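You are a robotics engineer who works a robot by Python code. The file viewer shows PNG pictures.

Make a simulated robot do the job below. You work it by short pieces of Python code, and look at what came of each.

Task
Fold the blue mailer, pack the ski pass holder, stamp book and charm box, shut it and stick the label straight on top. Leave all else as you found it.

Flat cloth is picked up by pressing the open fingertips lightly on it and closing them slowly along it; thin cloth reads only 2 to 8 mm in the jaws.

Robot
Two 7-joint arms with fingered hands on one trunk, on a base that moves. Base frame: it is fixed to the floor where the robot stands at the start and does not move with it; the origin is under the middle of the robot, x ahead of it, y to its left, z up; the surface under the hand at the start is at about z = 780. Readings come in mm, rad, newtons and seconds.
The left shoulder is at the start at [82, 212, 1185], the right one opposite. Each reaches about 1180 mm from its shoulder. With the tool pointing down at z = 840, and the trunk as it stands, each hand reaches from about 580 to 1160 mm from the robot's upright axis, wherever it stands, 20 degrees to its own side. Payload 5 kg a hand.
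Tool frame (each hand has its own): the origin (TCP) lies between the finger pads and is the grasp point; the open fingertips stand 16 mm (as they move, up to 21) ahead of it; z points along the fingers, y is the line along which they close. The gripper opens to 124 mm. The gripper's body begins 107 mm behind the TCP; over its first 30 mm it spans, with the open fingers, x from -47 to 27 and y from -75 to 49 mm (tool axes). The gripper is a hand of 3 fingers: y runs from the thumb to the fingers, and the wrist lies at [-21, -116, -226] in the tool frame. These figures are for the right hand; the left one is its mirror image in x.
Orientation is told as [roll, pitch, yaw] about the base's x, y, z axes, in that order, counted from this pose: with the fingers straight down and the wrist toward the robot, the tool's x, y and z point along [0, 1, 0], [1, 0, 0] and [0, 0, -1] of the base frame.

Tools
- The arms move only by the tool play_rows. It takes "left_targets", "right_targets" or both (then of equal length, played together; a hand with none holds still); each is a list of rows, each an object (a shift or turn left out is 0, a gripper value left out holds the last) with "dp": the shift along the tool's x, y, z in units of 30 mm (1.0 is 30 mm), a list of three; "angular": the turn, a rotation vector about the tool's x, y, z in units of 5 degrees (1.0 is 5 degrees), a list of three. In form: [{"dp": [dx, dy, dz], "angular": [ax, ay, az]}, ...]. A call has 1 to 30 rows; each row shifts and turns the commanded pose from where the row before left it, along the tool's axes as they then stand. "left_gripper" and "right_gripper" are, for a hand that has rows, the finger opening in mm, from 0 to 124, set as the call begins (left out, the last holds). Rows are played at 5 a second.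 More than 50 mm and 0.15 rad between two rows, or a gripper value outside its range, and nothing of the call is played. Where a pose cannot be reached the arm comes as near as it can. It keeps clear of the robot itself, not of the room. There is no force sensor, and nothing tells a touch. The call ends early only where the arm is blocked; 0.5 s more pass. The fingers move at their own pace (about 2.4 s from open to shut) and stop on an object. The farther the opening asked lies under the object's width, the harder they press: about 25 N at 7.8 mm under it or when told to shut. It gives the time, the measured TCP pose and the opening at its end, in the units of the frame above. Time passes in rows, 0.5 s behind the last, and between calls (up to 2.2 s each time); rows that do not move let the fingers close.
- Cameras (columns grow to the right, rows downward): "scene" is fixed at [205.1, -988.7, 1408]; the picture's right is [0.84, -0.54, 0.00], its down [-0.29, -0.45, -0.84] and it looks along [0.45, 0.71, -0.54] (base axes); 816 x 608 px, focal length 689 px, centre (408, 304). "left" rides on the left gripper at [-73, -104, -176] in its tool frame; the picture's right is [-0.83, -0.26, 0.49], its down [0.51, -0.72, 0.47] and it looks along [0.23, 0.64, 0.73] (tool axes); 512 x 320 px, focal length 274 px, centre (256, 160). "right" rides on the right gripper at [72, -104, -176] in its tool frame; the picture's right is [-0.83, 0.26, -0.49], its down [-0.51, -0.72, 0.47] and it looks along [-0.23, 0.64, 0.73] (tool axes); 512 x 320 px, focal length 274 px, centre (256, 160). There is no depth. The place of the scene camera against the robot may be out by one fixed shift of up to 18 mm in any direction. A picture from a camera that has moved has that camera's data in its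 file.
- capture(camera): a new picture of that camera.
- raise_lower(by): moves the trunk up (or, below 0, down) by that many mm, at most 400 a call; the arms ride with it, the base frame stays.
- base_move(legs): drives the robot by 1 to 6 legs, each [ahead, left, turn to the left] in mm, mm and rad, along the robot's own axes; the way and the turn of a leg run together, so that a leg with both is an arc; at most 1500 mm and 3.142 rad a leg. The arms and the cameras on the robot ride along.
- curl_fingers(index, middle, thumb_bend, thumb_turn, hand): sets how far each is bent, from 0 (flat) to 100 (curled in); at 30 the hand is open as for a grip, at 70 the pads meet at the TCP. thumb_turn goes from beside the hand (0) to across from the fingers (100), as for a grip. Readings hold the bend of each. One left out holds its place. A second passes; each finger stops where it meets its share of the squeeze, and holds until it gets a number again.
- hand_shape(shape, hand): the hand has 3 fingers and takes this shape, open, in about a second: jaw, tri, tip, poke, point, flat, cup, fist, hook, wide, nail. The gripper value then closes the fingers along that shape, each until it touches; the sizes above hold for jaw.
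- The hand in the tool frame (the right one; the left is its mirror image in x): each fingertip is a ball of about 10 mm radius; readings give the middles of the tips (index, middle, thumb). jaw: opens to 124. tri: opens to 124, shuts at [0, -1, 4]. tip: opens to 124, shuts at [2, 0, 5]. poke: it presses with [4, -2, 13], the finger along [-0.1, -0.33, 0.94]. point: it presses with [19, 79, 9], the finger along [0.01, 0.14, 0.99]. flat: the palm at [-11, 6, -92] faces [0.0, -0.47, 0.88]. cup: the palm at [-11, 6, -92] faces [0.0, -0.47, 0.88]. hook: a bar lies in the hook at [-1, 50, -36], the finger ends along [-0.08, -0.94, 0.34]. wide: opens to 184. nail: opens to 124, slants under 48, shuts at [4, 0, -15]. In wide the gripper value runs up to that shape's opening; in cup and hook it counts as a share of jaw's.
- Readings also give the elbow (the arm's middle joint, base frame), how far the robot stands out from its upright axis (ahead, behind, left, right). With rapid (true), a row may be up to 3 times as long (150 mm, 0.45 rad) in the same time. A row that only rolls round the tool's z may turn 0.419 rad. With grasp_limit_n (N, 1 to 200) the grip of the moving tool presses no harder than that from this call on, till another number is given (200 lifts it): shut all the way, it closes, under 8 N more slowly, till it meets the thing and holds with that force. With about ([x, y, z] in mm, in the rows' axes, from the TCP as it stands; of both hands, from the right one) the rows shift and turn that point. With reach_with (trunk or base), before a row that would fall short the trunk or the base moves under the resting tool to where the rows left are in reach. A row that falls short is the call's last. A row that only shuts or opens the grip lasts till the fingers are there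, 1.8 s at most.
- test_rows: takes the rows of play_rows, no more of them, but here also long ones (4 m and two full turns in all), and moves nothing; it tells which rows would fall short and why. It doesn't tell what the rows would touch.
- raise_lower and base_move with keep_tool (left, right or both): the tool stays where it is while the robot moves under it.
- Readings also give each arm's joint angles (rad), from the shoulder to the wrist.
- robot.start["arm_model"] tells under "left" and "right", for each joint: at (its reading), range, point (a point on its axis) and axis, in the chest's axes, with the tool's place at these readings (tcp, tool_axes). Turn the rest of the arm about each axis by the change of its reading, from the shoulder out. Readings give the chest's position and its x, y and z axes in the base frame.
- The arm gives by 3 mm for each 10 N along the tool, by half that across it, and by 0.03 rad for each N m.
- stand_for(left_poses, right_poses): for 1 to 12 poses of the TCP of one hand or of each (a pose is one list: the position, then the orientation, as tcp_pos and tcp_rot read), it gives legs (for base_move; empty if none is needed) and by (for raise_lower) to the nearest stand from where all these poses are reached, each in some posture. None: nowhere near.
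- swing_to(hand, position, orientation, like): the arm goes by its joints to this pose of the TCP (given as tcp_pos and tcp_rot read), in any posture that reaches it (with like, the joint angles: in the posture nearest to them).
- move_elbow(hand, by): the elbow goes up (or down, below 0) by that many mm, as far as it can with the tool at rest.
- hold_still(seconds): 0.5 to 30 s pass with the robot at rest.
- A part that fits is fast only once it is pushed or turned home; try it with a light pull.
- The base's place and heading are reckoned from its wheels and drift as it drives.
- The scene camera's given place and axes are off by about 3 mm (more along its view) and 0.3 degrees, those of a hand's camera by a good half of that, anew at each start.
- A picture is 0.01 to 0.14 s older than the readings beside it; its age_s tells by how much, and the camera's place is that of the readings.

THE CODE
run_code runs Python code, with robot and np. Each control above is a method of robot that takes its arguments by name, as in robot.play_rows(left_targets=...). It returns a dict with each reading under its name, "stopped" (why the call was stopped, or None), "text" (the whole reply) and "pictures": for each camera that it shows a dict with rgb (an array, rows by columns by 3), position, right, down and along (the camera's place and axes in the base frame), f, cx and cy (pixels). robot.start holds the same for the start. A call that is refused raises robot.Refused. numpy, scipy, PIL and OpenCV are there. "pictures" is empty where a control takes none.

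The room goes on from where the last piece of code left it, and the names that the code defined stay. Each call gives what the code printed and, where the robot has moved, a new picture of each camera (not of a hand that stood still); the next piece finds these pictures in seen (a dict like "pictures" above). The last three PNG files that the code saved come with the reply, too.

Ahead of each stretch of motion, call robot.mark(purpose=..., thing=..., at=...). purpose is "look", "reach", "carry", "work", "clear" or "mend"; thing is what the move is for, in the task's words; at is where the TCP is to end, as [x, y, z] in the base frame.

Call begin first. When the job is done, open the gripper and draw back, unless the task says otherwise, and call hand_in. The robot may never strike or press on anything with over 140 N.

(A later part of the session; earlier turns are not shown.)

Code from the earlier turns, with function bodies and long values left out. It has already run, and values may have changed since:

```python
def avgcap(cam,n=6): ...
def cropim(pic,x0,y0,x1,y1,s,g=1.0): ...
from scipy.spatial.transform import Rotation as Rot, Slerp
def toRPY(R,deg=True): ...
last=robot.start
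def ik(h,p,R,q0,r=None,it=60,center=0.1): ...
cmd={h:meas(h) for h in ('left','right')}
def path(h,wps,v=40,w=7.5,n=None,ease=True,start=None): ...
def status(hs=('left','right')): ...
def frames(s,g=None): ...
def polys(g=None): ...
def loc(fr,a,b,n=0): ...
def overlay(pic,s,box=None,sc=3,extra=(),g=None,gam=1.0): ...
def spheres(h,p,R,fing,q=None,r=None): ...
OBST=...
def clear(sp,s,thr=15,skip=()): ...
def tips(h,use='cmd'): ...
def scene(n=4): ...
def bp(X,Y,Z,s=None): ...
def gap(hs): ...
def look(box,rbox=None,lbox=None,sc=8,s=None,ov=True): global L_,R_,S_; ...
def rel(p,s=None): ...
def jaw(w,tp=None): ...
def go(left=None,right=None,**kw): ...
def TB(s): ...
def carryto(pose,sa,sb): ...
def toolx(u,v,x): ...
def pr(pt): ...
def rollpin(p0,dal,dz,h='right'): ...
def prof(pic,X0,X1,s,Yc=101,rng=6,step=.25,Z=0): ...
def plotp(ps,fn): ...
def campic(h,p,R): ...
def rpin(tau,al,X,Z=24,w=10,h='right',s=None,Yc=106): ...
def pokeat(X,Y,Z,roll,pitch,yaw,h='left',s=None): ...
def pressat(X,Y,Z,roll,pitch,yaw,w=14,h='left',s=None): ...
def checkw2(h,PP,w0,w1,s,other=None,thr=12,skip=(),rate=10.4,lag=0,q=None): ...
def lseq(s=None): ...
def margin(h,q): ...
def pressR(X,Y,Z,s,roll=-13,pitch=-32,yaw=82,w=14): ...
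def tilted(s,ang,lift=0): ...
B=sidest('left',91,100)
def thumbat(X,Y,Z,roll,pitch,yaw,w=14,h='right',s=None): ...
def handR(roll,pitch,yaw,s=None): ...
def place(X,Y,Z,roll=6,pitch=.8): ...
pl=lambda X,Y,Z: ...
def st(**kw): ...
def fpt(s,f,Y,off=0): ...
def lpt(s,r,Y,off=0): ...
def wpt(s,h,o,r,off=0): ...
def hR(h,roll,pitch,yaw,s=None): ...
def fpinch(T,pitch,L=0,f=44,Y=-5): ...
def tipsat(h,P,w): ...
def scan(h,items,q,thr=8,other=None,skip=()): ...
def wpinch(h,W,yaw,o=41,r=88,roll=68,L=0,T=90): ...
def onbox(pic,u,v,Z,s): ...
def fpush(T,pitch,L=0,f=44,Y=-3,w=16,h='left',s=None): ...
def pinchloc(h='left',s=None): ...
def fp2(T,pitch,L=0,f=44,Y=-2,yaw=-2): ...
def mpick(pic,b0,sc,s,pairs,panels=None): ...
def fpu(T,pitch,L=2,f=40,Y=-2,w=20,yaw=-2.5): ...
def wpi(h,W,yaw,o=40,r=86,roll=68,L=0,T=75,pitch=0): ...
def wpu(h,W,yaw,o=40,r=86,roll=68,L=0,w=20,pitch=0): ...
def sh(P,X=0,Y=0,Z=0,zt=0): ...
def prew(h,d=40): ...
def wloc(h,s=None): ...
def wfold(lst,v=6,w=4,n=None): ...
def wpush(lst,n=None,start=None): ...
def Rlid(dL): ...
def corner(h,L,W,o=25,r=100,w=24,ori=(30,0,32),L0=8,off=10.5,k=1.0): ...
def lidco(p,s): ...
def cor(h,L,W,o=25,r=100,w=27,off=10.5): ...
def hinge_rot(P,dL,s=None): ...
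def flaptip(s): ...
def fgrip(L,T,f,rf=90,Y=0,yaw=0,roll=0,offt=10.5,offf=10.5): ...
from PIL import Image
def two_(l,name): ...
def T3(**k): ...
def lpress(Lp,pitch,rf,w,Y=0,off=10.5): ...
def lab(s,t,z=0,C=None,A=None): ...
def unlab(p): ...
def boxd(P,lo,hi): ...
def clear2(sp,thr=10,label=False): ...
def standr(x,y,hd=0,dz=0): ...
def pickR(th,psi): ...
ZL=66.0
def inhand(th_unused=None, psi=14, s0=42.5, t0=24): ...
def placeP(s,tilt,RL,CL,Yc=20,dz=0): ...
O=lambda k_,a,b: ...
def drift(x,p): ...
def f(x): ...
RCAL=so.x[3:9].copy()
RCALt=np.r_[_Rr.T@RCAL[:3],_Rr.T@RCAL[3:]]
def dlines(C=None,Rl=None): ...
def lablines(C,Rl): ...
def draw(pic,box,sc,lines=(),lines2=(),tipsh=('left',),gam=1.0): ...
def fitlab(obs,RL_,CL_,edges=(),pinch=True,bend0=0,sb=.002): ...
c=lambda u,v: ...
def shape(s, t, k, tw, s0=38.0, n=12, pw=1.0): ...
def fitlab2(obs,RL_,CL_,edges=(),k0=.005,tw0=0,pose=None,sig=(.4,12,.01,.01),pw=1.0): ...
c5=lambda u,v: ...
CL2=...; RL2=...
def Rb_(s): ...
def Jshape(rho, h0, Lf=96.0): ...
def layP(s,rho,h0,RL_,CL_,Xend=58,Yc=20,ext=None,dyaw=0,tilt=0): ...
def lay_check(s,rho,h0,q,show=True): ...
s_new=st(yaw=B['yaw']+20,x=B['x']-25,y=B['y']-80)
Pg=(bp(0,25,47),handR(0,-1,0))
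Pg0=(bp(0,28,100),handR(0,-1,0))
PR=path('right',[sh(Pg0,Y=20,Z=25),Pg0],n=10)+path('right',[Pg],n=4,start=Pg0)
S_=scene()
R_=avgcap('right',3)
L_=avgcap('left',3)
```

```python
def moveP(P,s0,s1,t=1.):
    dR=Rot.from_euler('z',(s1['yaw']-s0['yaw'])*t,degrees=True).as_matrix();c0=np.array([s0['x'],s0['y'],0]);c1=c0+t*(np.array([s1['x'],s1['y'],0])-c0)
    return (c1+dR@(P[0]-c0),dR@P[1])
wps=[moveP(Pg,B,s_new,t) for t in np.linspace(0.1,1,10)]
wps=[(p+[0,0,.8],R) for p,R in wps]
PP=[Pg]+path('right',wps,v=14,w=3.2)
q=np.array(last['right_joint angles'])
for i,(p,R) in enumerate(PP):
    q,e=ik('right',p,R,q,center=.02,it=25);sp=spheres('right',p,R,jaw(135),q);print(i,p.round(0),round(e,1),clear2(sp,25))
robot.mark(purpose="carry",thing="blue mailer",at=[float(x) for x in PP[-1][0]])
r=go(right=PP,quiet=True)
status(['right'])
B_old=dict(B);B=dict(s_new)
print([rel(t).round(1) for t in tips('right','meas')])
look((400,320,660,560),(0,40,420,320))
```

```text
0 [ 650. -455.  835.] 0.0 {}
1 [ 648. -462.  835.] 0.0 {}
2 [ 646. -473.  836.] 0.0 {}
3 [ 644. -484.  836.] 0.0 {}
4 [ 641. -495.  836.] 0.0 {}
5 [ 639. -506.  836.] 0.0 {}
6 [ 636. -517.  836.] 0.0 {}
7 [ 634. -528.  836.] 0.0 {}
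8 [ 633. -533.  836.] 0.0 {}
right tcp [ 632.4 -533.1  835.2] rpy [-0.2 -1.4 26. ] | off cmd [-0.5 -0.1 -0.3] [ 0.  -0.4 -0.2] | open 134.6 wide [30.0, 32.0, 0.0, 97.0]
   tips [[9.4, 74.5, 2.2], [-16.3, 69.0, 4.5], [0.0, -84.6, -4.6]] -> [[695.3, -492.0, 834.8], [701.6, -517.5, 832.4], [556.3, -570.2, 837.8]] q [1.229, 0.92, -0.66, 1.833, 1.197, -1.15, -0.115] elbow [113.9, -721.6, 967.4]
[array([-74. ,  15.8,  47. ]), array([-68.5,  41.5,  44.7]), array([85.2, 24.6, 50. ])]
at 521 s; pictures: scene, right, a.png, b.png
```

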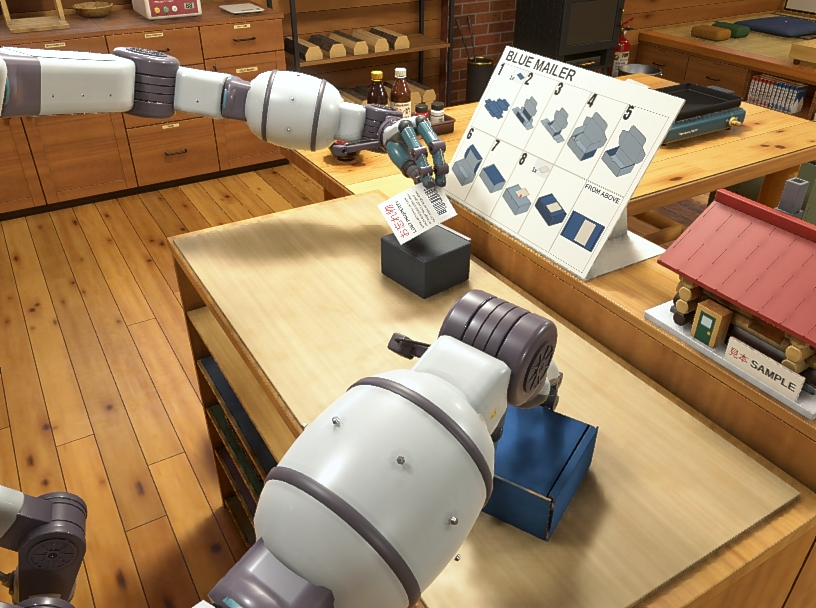

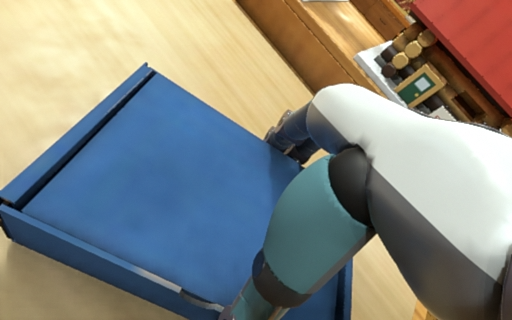

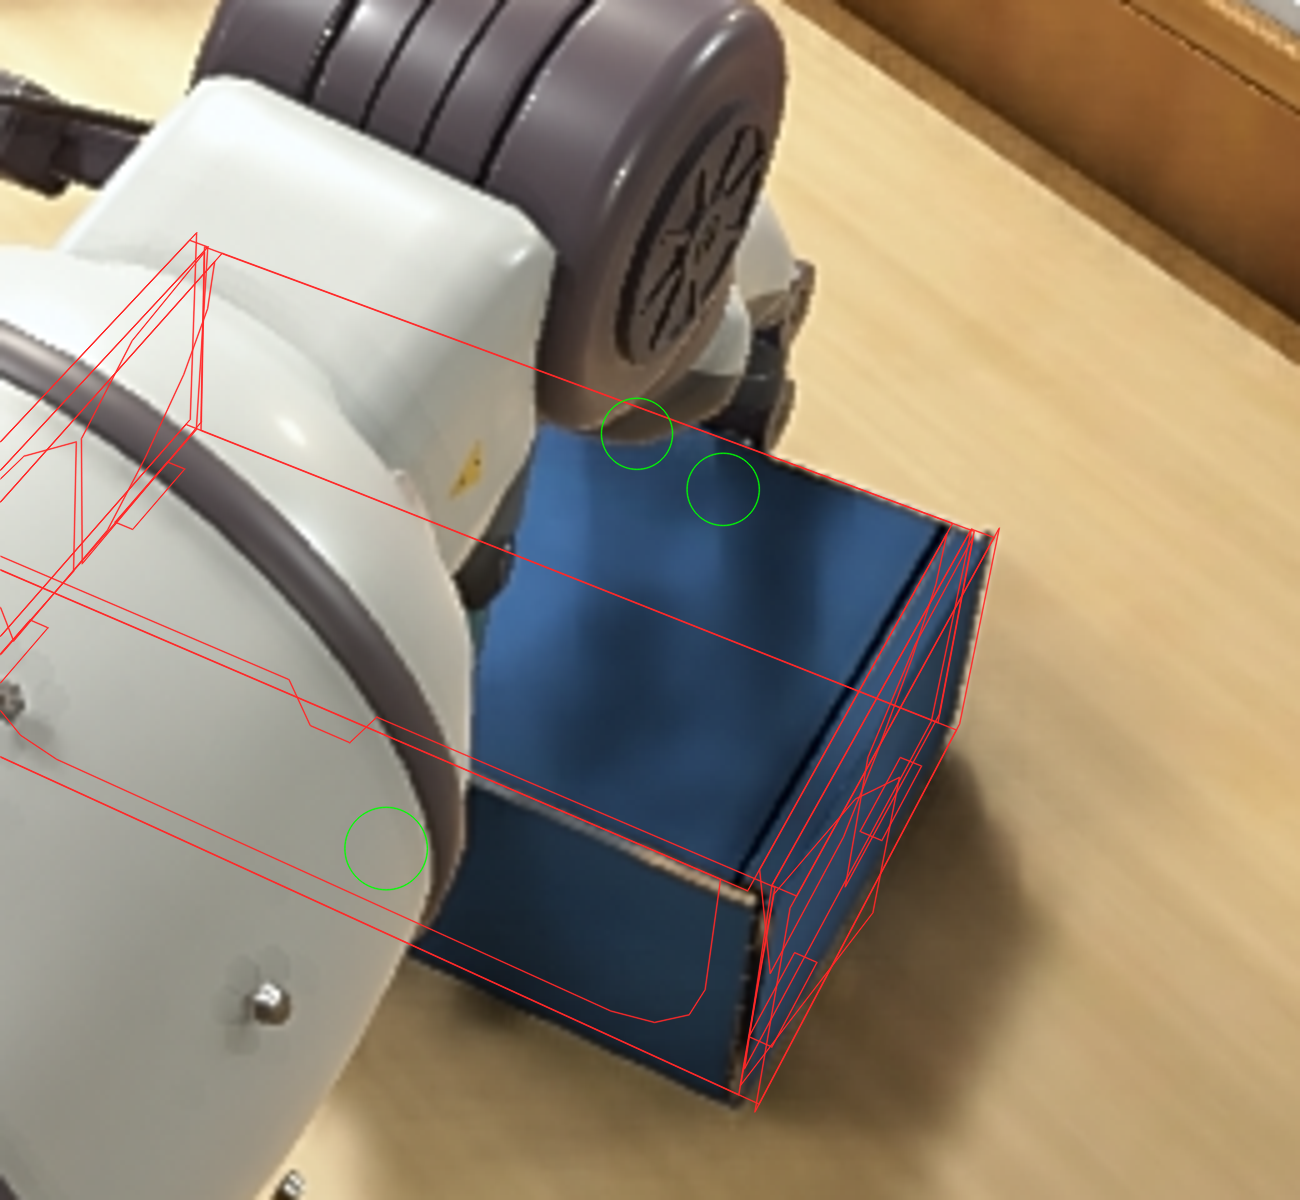

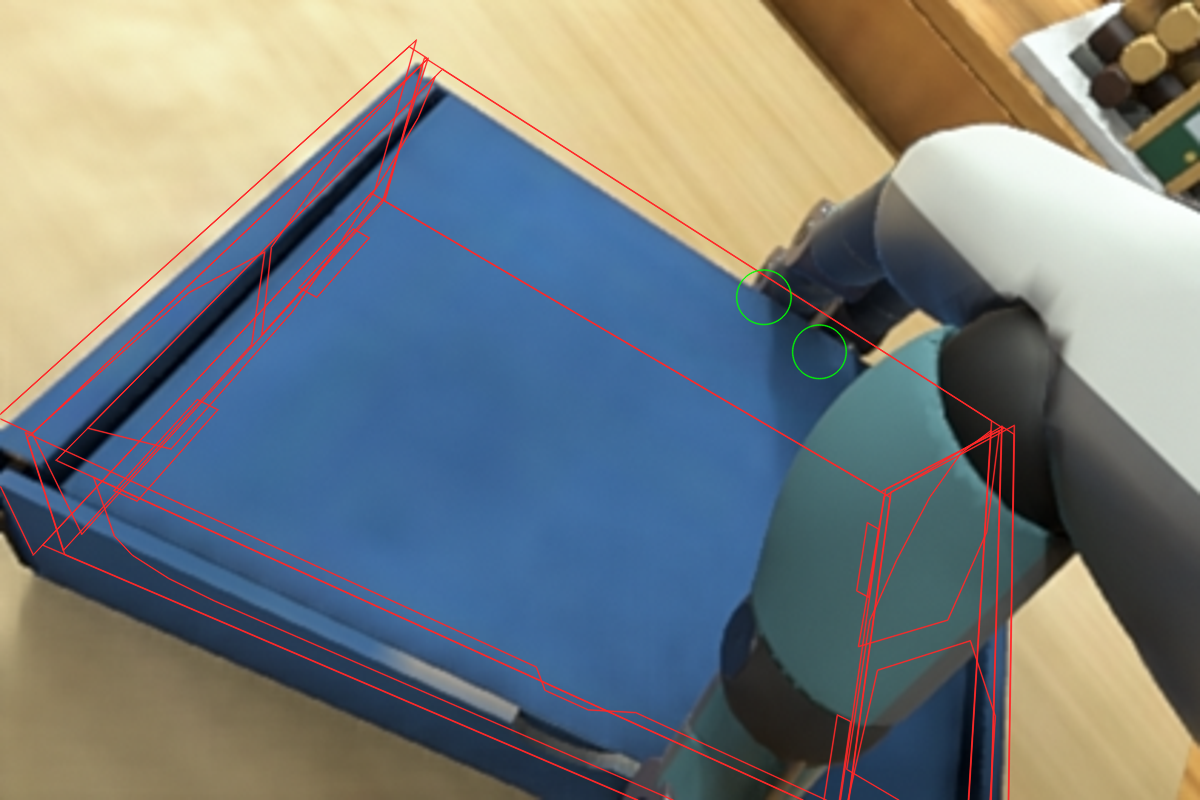

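```python
B=dict(B);d=Rb_(B)[:,0]*2.5;B['x']+=d[0];B['y']+=d[1]
qL=np.array(last['left_joint angles']);SPL={}
for rho,h0 in [(50,110),(55,90),(62,60),(70,45),(72,38)]:
    qL,SPL[h0]=lay_check(B,rho,h0,qL);print(np.round(Jshape(rho,h0),1),toRPY(layP(B,rho,h0,RL2,CL2)[1]))
def occl(cam,pts,sps):
    out=[]
    for p in pts:
        m=1e9
        for names,C,rad in sps:
            dv=p-cam;L=np.linalg.norm(dv);dv=dv/L;t=np.clip((C-cam)@dv,0,L-12);dd=np.linalg.norm(C-cam-t[:,None]*dv,axis=1)-rad
            dd=dd[t>25]
            m=min(m,dd.min())
        out.append(round(float(m)))
    return out
Rcam=np.array([[-.83,.26,-.49],[-.51,-.72,.47],[-.23,.64,.73]])
def rview(P,pts):
    c=P[0]+P[1]@np.array([72,-104,-176.]);D=(np.array(pts)-c)@P[1]@Rcam.T
    return c,(D[:,:2]/D[:,2:]*274+[256,160]).round(0)
pts=[bp(58,-18,70),bp(58,58,70),bp(0,58,80),bp(0,-18,80),bp(-30,58,115)]
for X,Y,Z,pit,yw in [(110,40,110,-10,0),(120,60,110,-25,0),(130,40,110,-30,0),(130,20,110,-30,-15),(120,70,110,-20,-20),(140,60,110,-30,-20),(110,90,110,-10,-20),(150,40,100,-30,-20)]:
    P=(bp(X,Y,Z),handR(0,pit,yw));q,e=ik('right',*P,np.array(last['right_joint angles']),it=80,center=.02);sp=spheres('right',*P,jaw(0),q)
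    c,uv=rview(P,pts)
    print((X,Y,Z,pit,yw),round(e,1),q.round(2),'scene',occl(np.array(S_['position']),pts,[sp]),'right',occl(c,pts,[sp]),uv.tolist(),gap([sp,SPL[38]]))
```

```text
50 110 [ 588. -513.  966.] 0.0 [ 1.4  0.4 -1.1  1.6 -0.3  0.6  0.4] {} {}
[19.8  0.  91.7] [  83.9  -37.7 -165.6]
    55 90 [ 598. -508.  947.] 0.0 [ 1.4  0.4 -1.1  1.6 -0.4  0.7  0.4] {} {}
[31.2  0.  78.8] [  82.7  -32.8 -164.9]
    62 60 [ 635. -490.  918.] 0.0 [ 1.4  0.4 -1.1  1.5 -0.5  0.8  0.4] {('cam', 'mat'): 13.2, ('cam', 'table'): 21.0} {}
[73.   0.  28.1] [  81.2  -25.9 -164.2]
    70 45 [ 640. -487.  904.] 0.0 [ 1.4  0.4 -1.1  1.5 -0.7  0.8  0.4] {('cam', 'mat'): 16.1, ('cam', 'table'): 23.9} {}
[79.4  0.   9.5] [  79.7  -18.  -163.6]
    72 38 [ 641. -487.  897.] 0.0 [ 1.4  0.4 -1.1  1.5 -0.7  0.8  0.5] {('cam', 'mat'): 13.8, ('cam', 'table'): 21.6} {}
[81.3  0.   2. ] [  79.3  -16.  -163.5]
(110, 40, 110, -10, 0) 0.0 [ 1.   1.2 -0.4  2.   1.5 -0.9 -0.2] scene [-36, 5, 9, -33, 16] right [42, -5, -9, 39, -8] [[193.0, 166.0], [259.0, 204.0], [272.0, 162.0], [215.0, 127.0], [292.0, 128.0]] (89.4, 'index', 'middle')
(120, 60, 110, -25, 0) 0.0 [ 0.6  1.2 -0.1  2.   1.7 -0.6 -0.5] scene [-13, -9, 1, -8, 16] right [49, 1, 7, 46, 7] [[168.0, 166.0], [235.0, 203.0], [244.0, 169.0], [188.0, 136.0], [261.0, 137.0]] (119.0, 'index', 'middle')
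(130, 40, 110, -30, 0) 0.0 [ 0.4  1.2  0.1  2.   1.8 -0.6 -0.6] scene [-3, 11, 23, 0, 39] right [43, -3, -2, 41, -2] [[186.0, 177.0], [248.0, 213.0], [253.0, 181.0], [200.0, 150.0], [267.0, 151.0]] (119.6, 'index', 'middle')
(130, 20, 110, -30, -15) 0.0 [ 0.1  1.5  0.1  2.2  0.7 -0.3  0.7] scene [-10, 28, 42, -9, 57] right [42, -6, 7, 45, 11] [[185.0, 185.0], [249.0, 209.0], [243.0, 173.0], [188.0, 148.0], [253.0, 141.0]] (110.0, 'index', 'middle')
(120, 70, 110, -20, -20) 0.0 [ 0.7  1.4 -0.3  2.1  1.  -0.6  0.4] scene [-27, -1, -11, -7, 12] right [60, 23, 37, 60, 40] [[131.0, 165.0], [211.0, 188.0], [210.0, 144.0], [141.0, 118.0], [222.0, 106.0]] (123.7, 'index', 'middle')
(140, 60, 110, -30, -20) 0.0 [ 0.1  1.5  0.1  2.2  0.6 -0.3  0.8] scene [-9, -9, 11, -6, 39] right [58, 23, 38, 59, 40] [[138.0, 164.0], [210.0, 189.0], [206.0, 153.0], [144.0, 127.0], [216.0, 119.0]] (137.7, 'index', 'middle')
(110, 90, 110, -10, -20) 0.0 [ 1.   1.3 -0.5  2.   1.2 -0.9  0.2] scene [-32, -11, -15, -34, -5] right [65, 34, 43, 64, 44] [[108.0, 160.0], [198.0, 181.0], [202.0, 131.0], [124.0, 104.0], [216.0, 88.0]] (122.6, 'index', 'middle')
(150, 40, 100, -30, -20) 0.0 [-0.1  1.4  0.3  2.2  0.6 -0.3  0.8] scene [-7, 11, 35, 12, 61] right [51, 14, 28, 54, 32] [[163.0, 158.0], [229.0, 182.0], [223.0, 148.0], [165.0, 123.0], [232.0, 116.0]] (135.6, 'index', 'middle')
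at 521 s; pictures: none, as the robot has not moved
```

```python
P0=cmd['right'];Pup=(P0[0]+[0,0,58]+Rb_(B)[:,0]*2,P0[1])
PA=[P0,P0]+path('right',[Pup],v=24,w=5,ease=False)
q=checkw2('right',PA,135,166,B,thr=6)
Psb=(bp(140,35,108),handR(0,-30,-18))
PB=path('right',[(bp(50,30,122),handR(0,-10,-6)),Psb],v=26,w=5,start=Pup)
print(len(PA),len(PB));q=checkw2('right',PB,166,30,B,thr=14,q=q)
Ph=layP(B,55,104,RL2,CL2,ext=46)
L0=cmd['left']
Rm=Slerp([0,1],Rot.from_matrix([L0[1],Ph[1]]))
PL=path('left',[(L0[0]*.7+Ph[0]*.3+[0,0,35],Rm(.35).as_matrix()),(L0[0]*.2+Ph[0]*.8+[0,0,35],Rm(.87).as_matrix()),Ph],v=34,w=6.5)
print(len(PL))
qL=np.array(last['left_joint angles']);qR=np.array(last['right_joint angles']);allR=PA+PB
for i,(p,R) in enumerate(PL):
    qL,e=ik('left',p,R,qL,center=.02,it=25);sp=spheres('left',p,R,jaw(0),qL)
    Pr=allR[min(i+len(PA),len(allR)-1)];qR,_=ik('right',*Pr,qR,center=.02,it=40);spr=spheres('right',*Pr,jaw(100),qR)
    lab=np.array([p+R@(CL2+RL2@shape(-58,t,.006,0)) for t in(-38,38)])
    print(i,p.round(0),round(e,1),qL.round(2),clear2(sp,30),clear(sp,B,25,skip=tuple(OBST)),gap([sp,spr])[0],lab.round(0).tolist())
```

```text
0 [ 632.9 -533.   835.5] 145 0.0 {('thumb', 'F'): 1.6, ('index', 'B'): 4.5, ('index', 'L'): 4.8, ('thumb', 'L'): 3.0, ('thumb', 'T'): 1.4} 
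1 [ 632.9 -533.   835.5] 156 0.0 {('thumb', 'F'): 5.6} 
5 8
16
0 [820. -92. 967.] 0.0 [ 1.7  0.9 -1.3  1.3  0.   1.1  1.3] {} {} 404.8 [[732.0, -149.0, 900.0], [720.0, -91.0, 947.0]]
1 [ 806. -119.  978.] 0.0 [ 1.7  0.9 -1.3  1.4 -0.   1.1  1.2] {} {} 396.0 [[723.0, -178.0, 906.0], [707.0, -119.0, 950.0]]
2 [ 792. -147.  987.] 0.0 [ 1.6  0.9 -1.2  1.4 -0.   1.   1.1] {} {} 386.1 [[714.0, -208.0, 911.0], [695.0, -147.0, 952.0]]
3 [ 777. -176.  994.] 0.0 [ 1.6  0.9 -1.2  1.5 -0.   1.   1.1] {} {} 373.8 [[706.0, -238.0, 914.0], [684.0, -176.0, 952.0]]
4 [ 762. -205.  996.] 0.0 [ 1.6  0.9 -1.2  1.5 -0.1  0.9  1. ] {} {} 360.7 [[697.0, -269.0, 913.0], [673.0, -206.0, 947.0]]
5 [ 748. -234.  996.] 0.0 [ 1.6  0.8 -1.1  1.6 -0.1  0.9  0.9] {} {} 347.5 [[688.0, -300.0, 910.0], [661.0, -236.0, 941.0]]
6 [ 733. -263.  996.] 0.0 [ 1.5  0.8 -1.1  1.6 -0.1  0.8  0.9] {} {} 334.6 [[679.0, -331.0, 908.0], [650.0, -266.0, 935.0]]
7 [ 718. -292.  996.] 0.0 [ 1.5  0.8 -1.1  1.6 -0.1  0.8  0.8] {} {} 311.0 [[670.0, -362.0, 906.0], [640.0, -297.0, 930.0]]
8 [ 703. -321.  996.] 0.0 [ 1.5  0.7 -1.1  1.6 -0.2  0.8  0.8] {} {} 278.5 [[661.0, -394.0, 905.0], [630.0, -327.0, 925.0]]
9 [ 688. -350.  996.] 0.0 [ 1.5  0.7 -1.1  1.6 -0.2  0.8  0.7] {} {} 246.1 [[652.0, -425.0, 904.0], [620.0, -358.0, 921.0]]
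10 [ 674. -379.  996.] 0.0 [ 1.5  0.6 -1.1  1.6 -0.2  0.7  0.7] {} {} 213.7 [[643.0, -456.0, 904.0], [610.0, -389.0, 916.0]]
11 [ 659. -408.  996.] 0.0 [ 1.5  0.6 -1.1  1.6 -0.3  0.7  0.6] {} {} 181.4 [[635.0, -487.0, 904.0], [601.0, -420.0, 912.0]]
12 [ 644. -437.  993.] 0.0 [ 1.5  0.5 -1.1  1.6 -0.3  0.7  0.6] {} {} 149.0 [[624.0, -518.0, 901.0], [591.0, -450.0, 907.0]]
13 [ 630. -464.  982.] 0.0 [ 1.4  0.5 -1.1  1.6 -0.4  0.7  0.5] {} {} 117.2 [[614.0, -547.0, 890.0], [580.0, -479.0, 894.0]]
14 [ 617. -490.  968.] 0.0 [ 1.4  0.4 -1.1  1.6 -0.4  0.7  0.5] {} {} 86.9 [[604.0, -574.0, 877.0], [570.0, -506.0, 878.0]]
15 [ 611. -502.  961.] 0.0 [ 1.4  0.4 -1.1  1.6 -0.4  0.7  0.4] {} {} 73.4 [[600.0, -586.0, 870.0], [566.0, -518.0, 870.0]]
at 521 s; pictures: none, as the robot has not moved
```

```python
robot.mark(purpose="clear",thing="blue mailer",at=[float(x) for x in Pup[0]])
r=go(right=PA,rg=166,quiet=True)
Ph=layP(B,55,108,RL2,CL2,ext=46)
PL=path('left',[(L0[0]*.7+Ph[0]*.3+[0,0,33],Rm(.35).as_matrix()),(L0[0]*.2+Ph[0]*.8+[0,0,30],Rm(.87).as_matrix()),Ph],v=34,w=6.5)
PB=path('right',[(bp(50,30,124),handR(0,-10,-6)),Psb],v=22,w=4.5)
robot.mark(purpose="carry",thing="label",at=[float(x) for x in Ph[0]])
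r=go(left=PL,right=PB+[PB[-1]]*(len(PL)-len(PB)),rg=30,quiet=True)
status()
look((400,280,660,560),(40,40,360,280),(200,60,512,320))
```

```text
left tcp [ 609.8 -504.6  966.7] rpy [  82.7  -32.5 -164.8] | off cmd [-1.2 -2.9  1.8] [ 0.  -0.3  0.2] | open 3.0 wide [70.0, 70.0, 72.0, 100.0]
   tips [[-8.1, 11.1, 3.9], [15.5, 9.8, 4.4], [0.2, -4.9, 2.3]] -> [[597.1, -511.0, 965.5], [611.2, -510.8, 984.5], [614.3, -505.8, 964.0]] q [1.501, 0.433, -1.223, 1.583, -0.22, 0.63, 0.3] elbow [527.3, 161.5, 938.1]
right tcp [ 508.9 -606.6  896.3] rpy [  0.1 -29.7   8.1] | off cmd [-0.6 -1.7  0.6] [ 0.   0.3 -0.1] | open 30.2 wide [60.0, 60.0, 60.0, 100.0]
   tips [[8.5, 26.0, 4.8], [-15.8, 24.6, 5.3], [0.0, -26.2, 3.7]] -> [[532.4, -594.6, 905.0], [534.9, -618.8, 903.9], [488.2, -609.6, 880.1]] q [0.555, 1.632, -0.426, 2.204, 0.031, -0.227, 1.429] elbow [-92.2, -778.8, 1203.3]
at 528 s; pictures: scene, right, left, a.png, b.png, c.png
```

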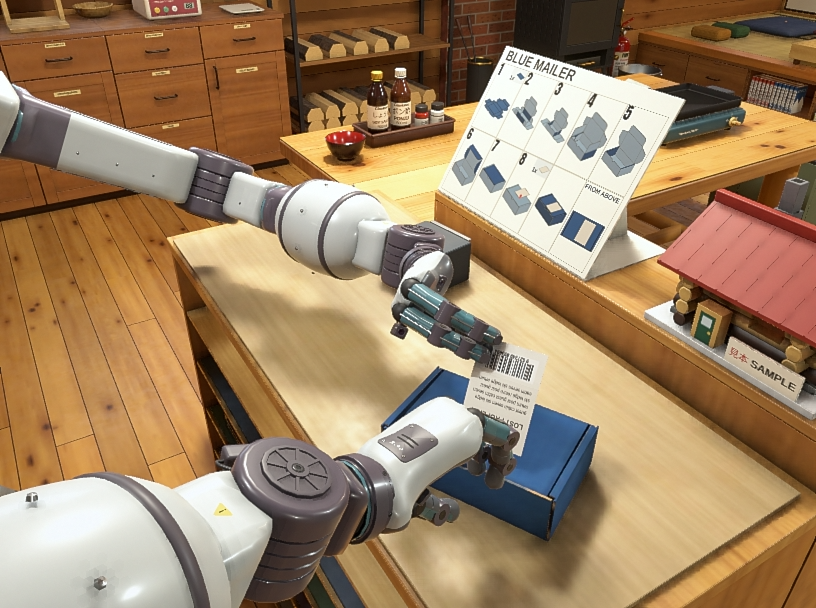

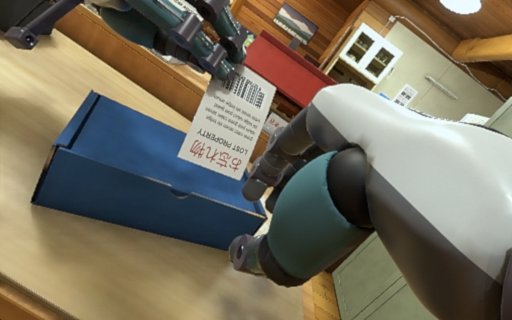

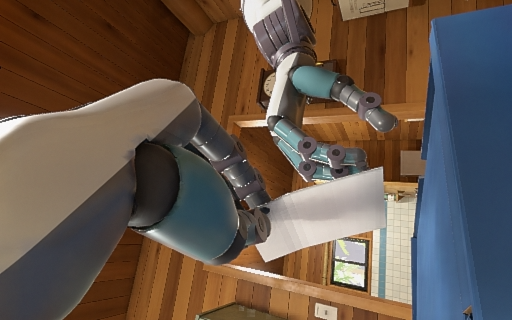

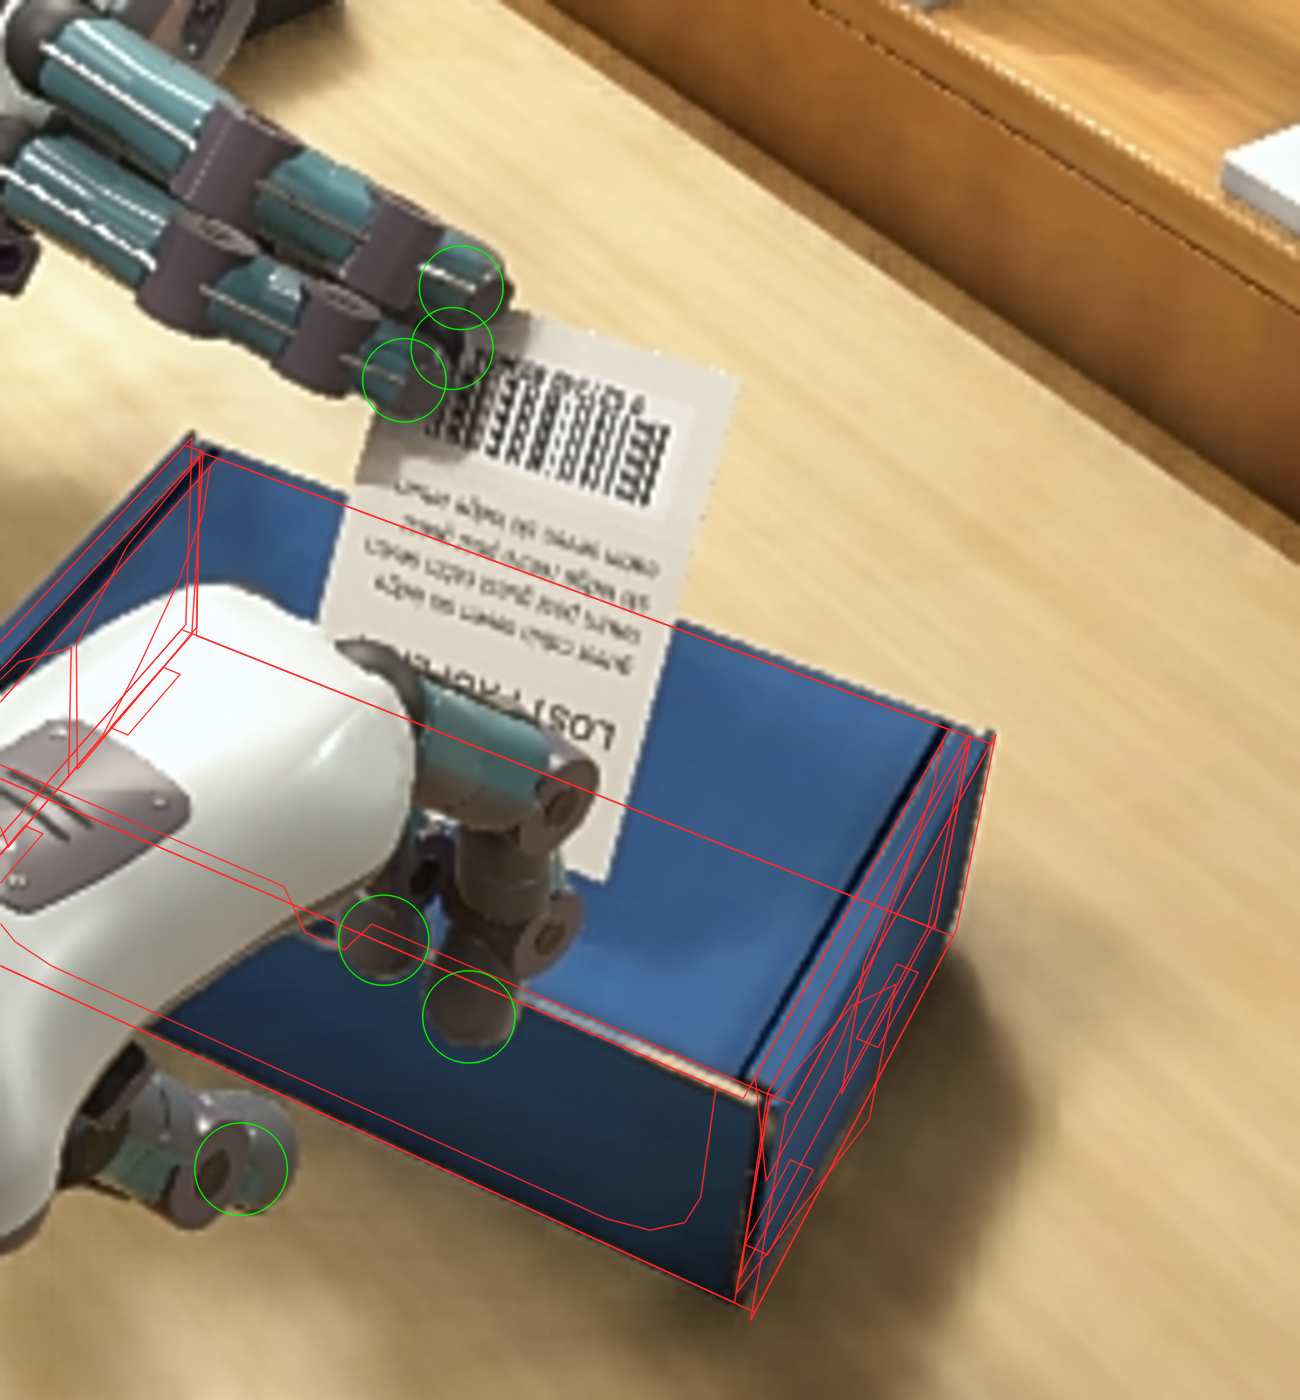

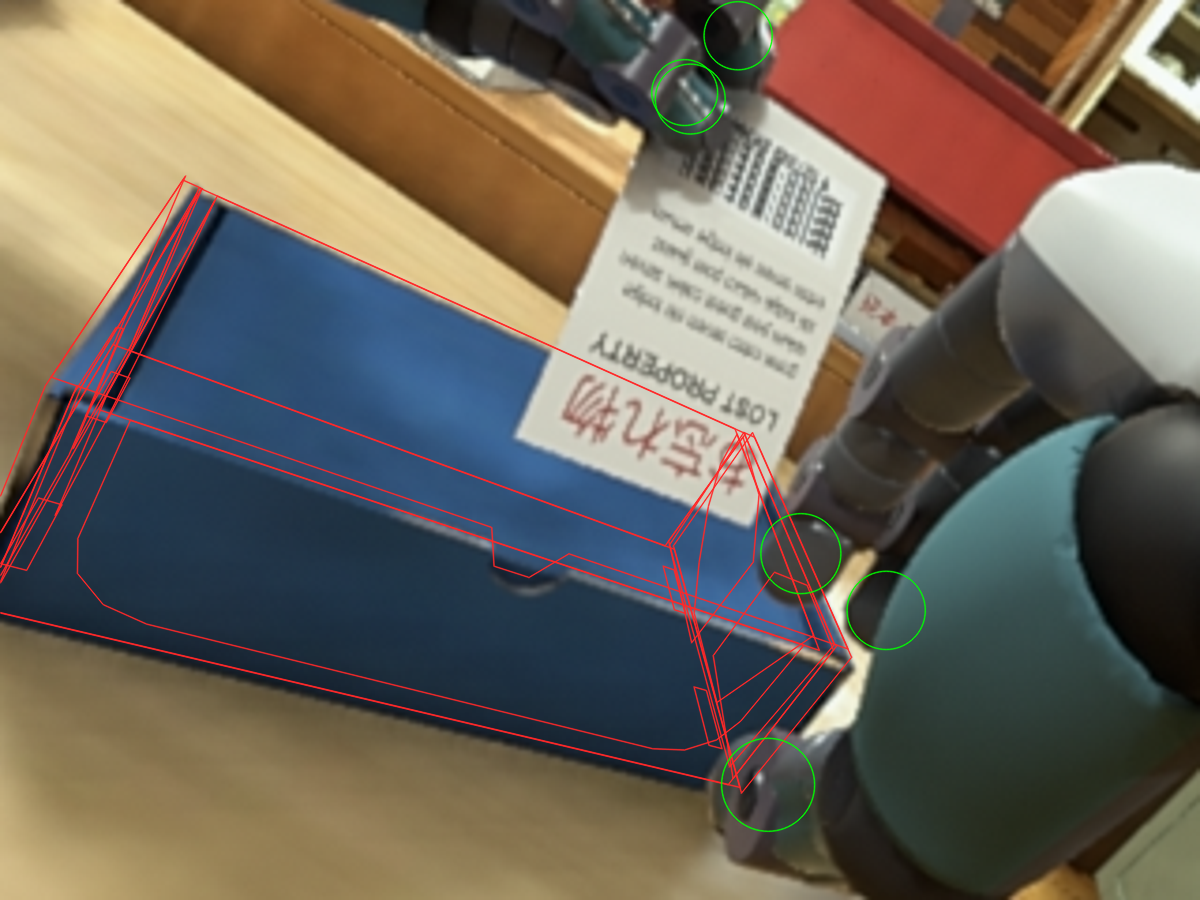

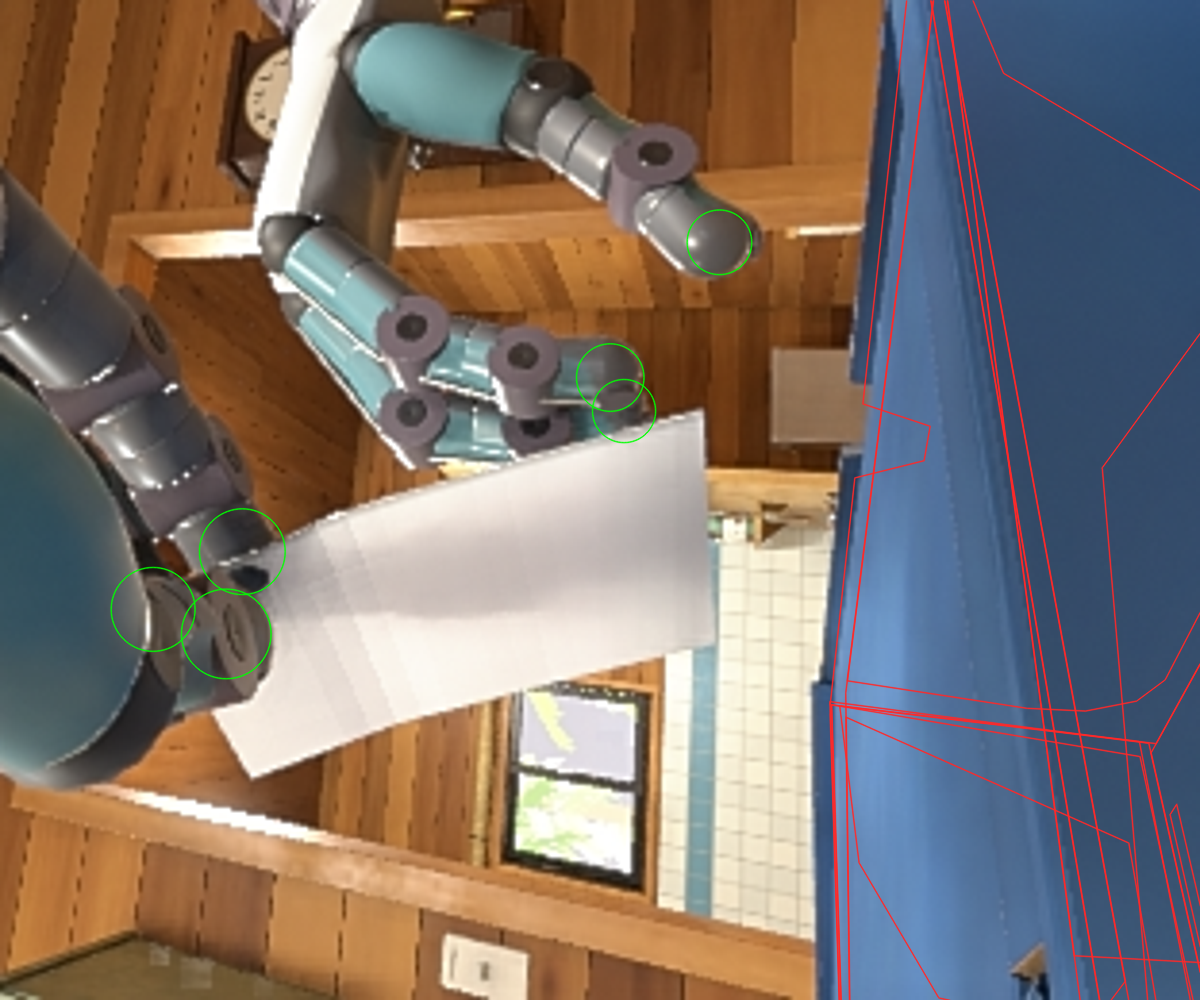

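```python
print({k:np.round(v,1).tolist() for k,v in polys().items() if k in('base','F','B','L','O+','R+')})
F=frames(B)
for k in ('F','B','L','O+','O-','R+'): print(k,[rel(loc(F[k],a,b,0)).round(1).tolist() for a,b in polys()[k]])
print(RCALt,RCAL)
cropim(R_,20,70,290,260,5).save('a.png')
cropim(S_,370,335,610,545,6).save('b.png')
cropim(L_,240,0,512,320,4).save('c.png')
```

```text
{'base': [[-65.6, -109.0], [65.6, -109.0], [65.6, 109.0], [-65.6, 109.0]], 'F': [[0.0, -104.3], [64.7, -104.3], [64.7, -11.0], [53.7, -5.0], [53.7, 5.0], [64.7, 11.0], [64.7, 104.3], [0.0, 104.3]], 'B': [[0.0, -104.3], [64.5, -104.3], [64.5, 104.3], [0.0, 104.3]], 'L': [[0.0, -99.0], [129.4, -99.0], [129.4, 99.0], [0.0, 99.0]], 'O+': [[0.0, -68.0], [64.5, -68.0], [64.5, 68.0], [0.0, 68.0]], 'R+': [[0.0, -64.2], [5.5, -64.2], [5.5, 64.2], [0.0, 64.2]]}
F [[65.6, -104.3, 0.0], [64.6, -104.3, 64.7], [64.6, -11.0, 64.7], [64.7, -5.0, 53.7], [64.7, 5.0, 53.7], [64.6, 11.0, 64.7], [64.6, 104.3, 64.7], [65.6, 104.3, 0.0]]
B [[-65.6, -104.3, 0.0], [-63.8, -104.3, 64.5], [-63.8, 104.3, 64.5], [-65.6, 104.3, 0.0]]
L [[-63.8, -99.0, 64.5], [65.6, -99.0, 61.5], [65.6, 99.0, 61.5], [-63.8, 99.0, 64.5]]
O+ [[-68.0, 109.0, 0.0], [-68.0, 109.0, 64.5], [68.0, 109.0, 64.5], [68.0, 109.0, 0.0]]
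O- [[-68.0, -109.0, 0.0], [-68.0, -109.0, 64.5], [68.0, -109.0, 64.5], [68.0, -109.0, 0.0]]
R+ [[-64.2, 109.0, 64.5], [-64.2, 103.5, 64.5], [64.2, 103.5, 64.5], [64.2, 109.0, 64.5]]
[ 0.7 -0.2 -4.5 -0.1  0.5 -0.6] [-0.8  0.9  4.4  0.4 -0.1  0.7]
at 528 s; pictures: a.png, b.png, c.png
```

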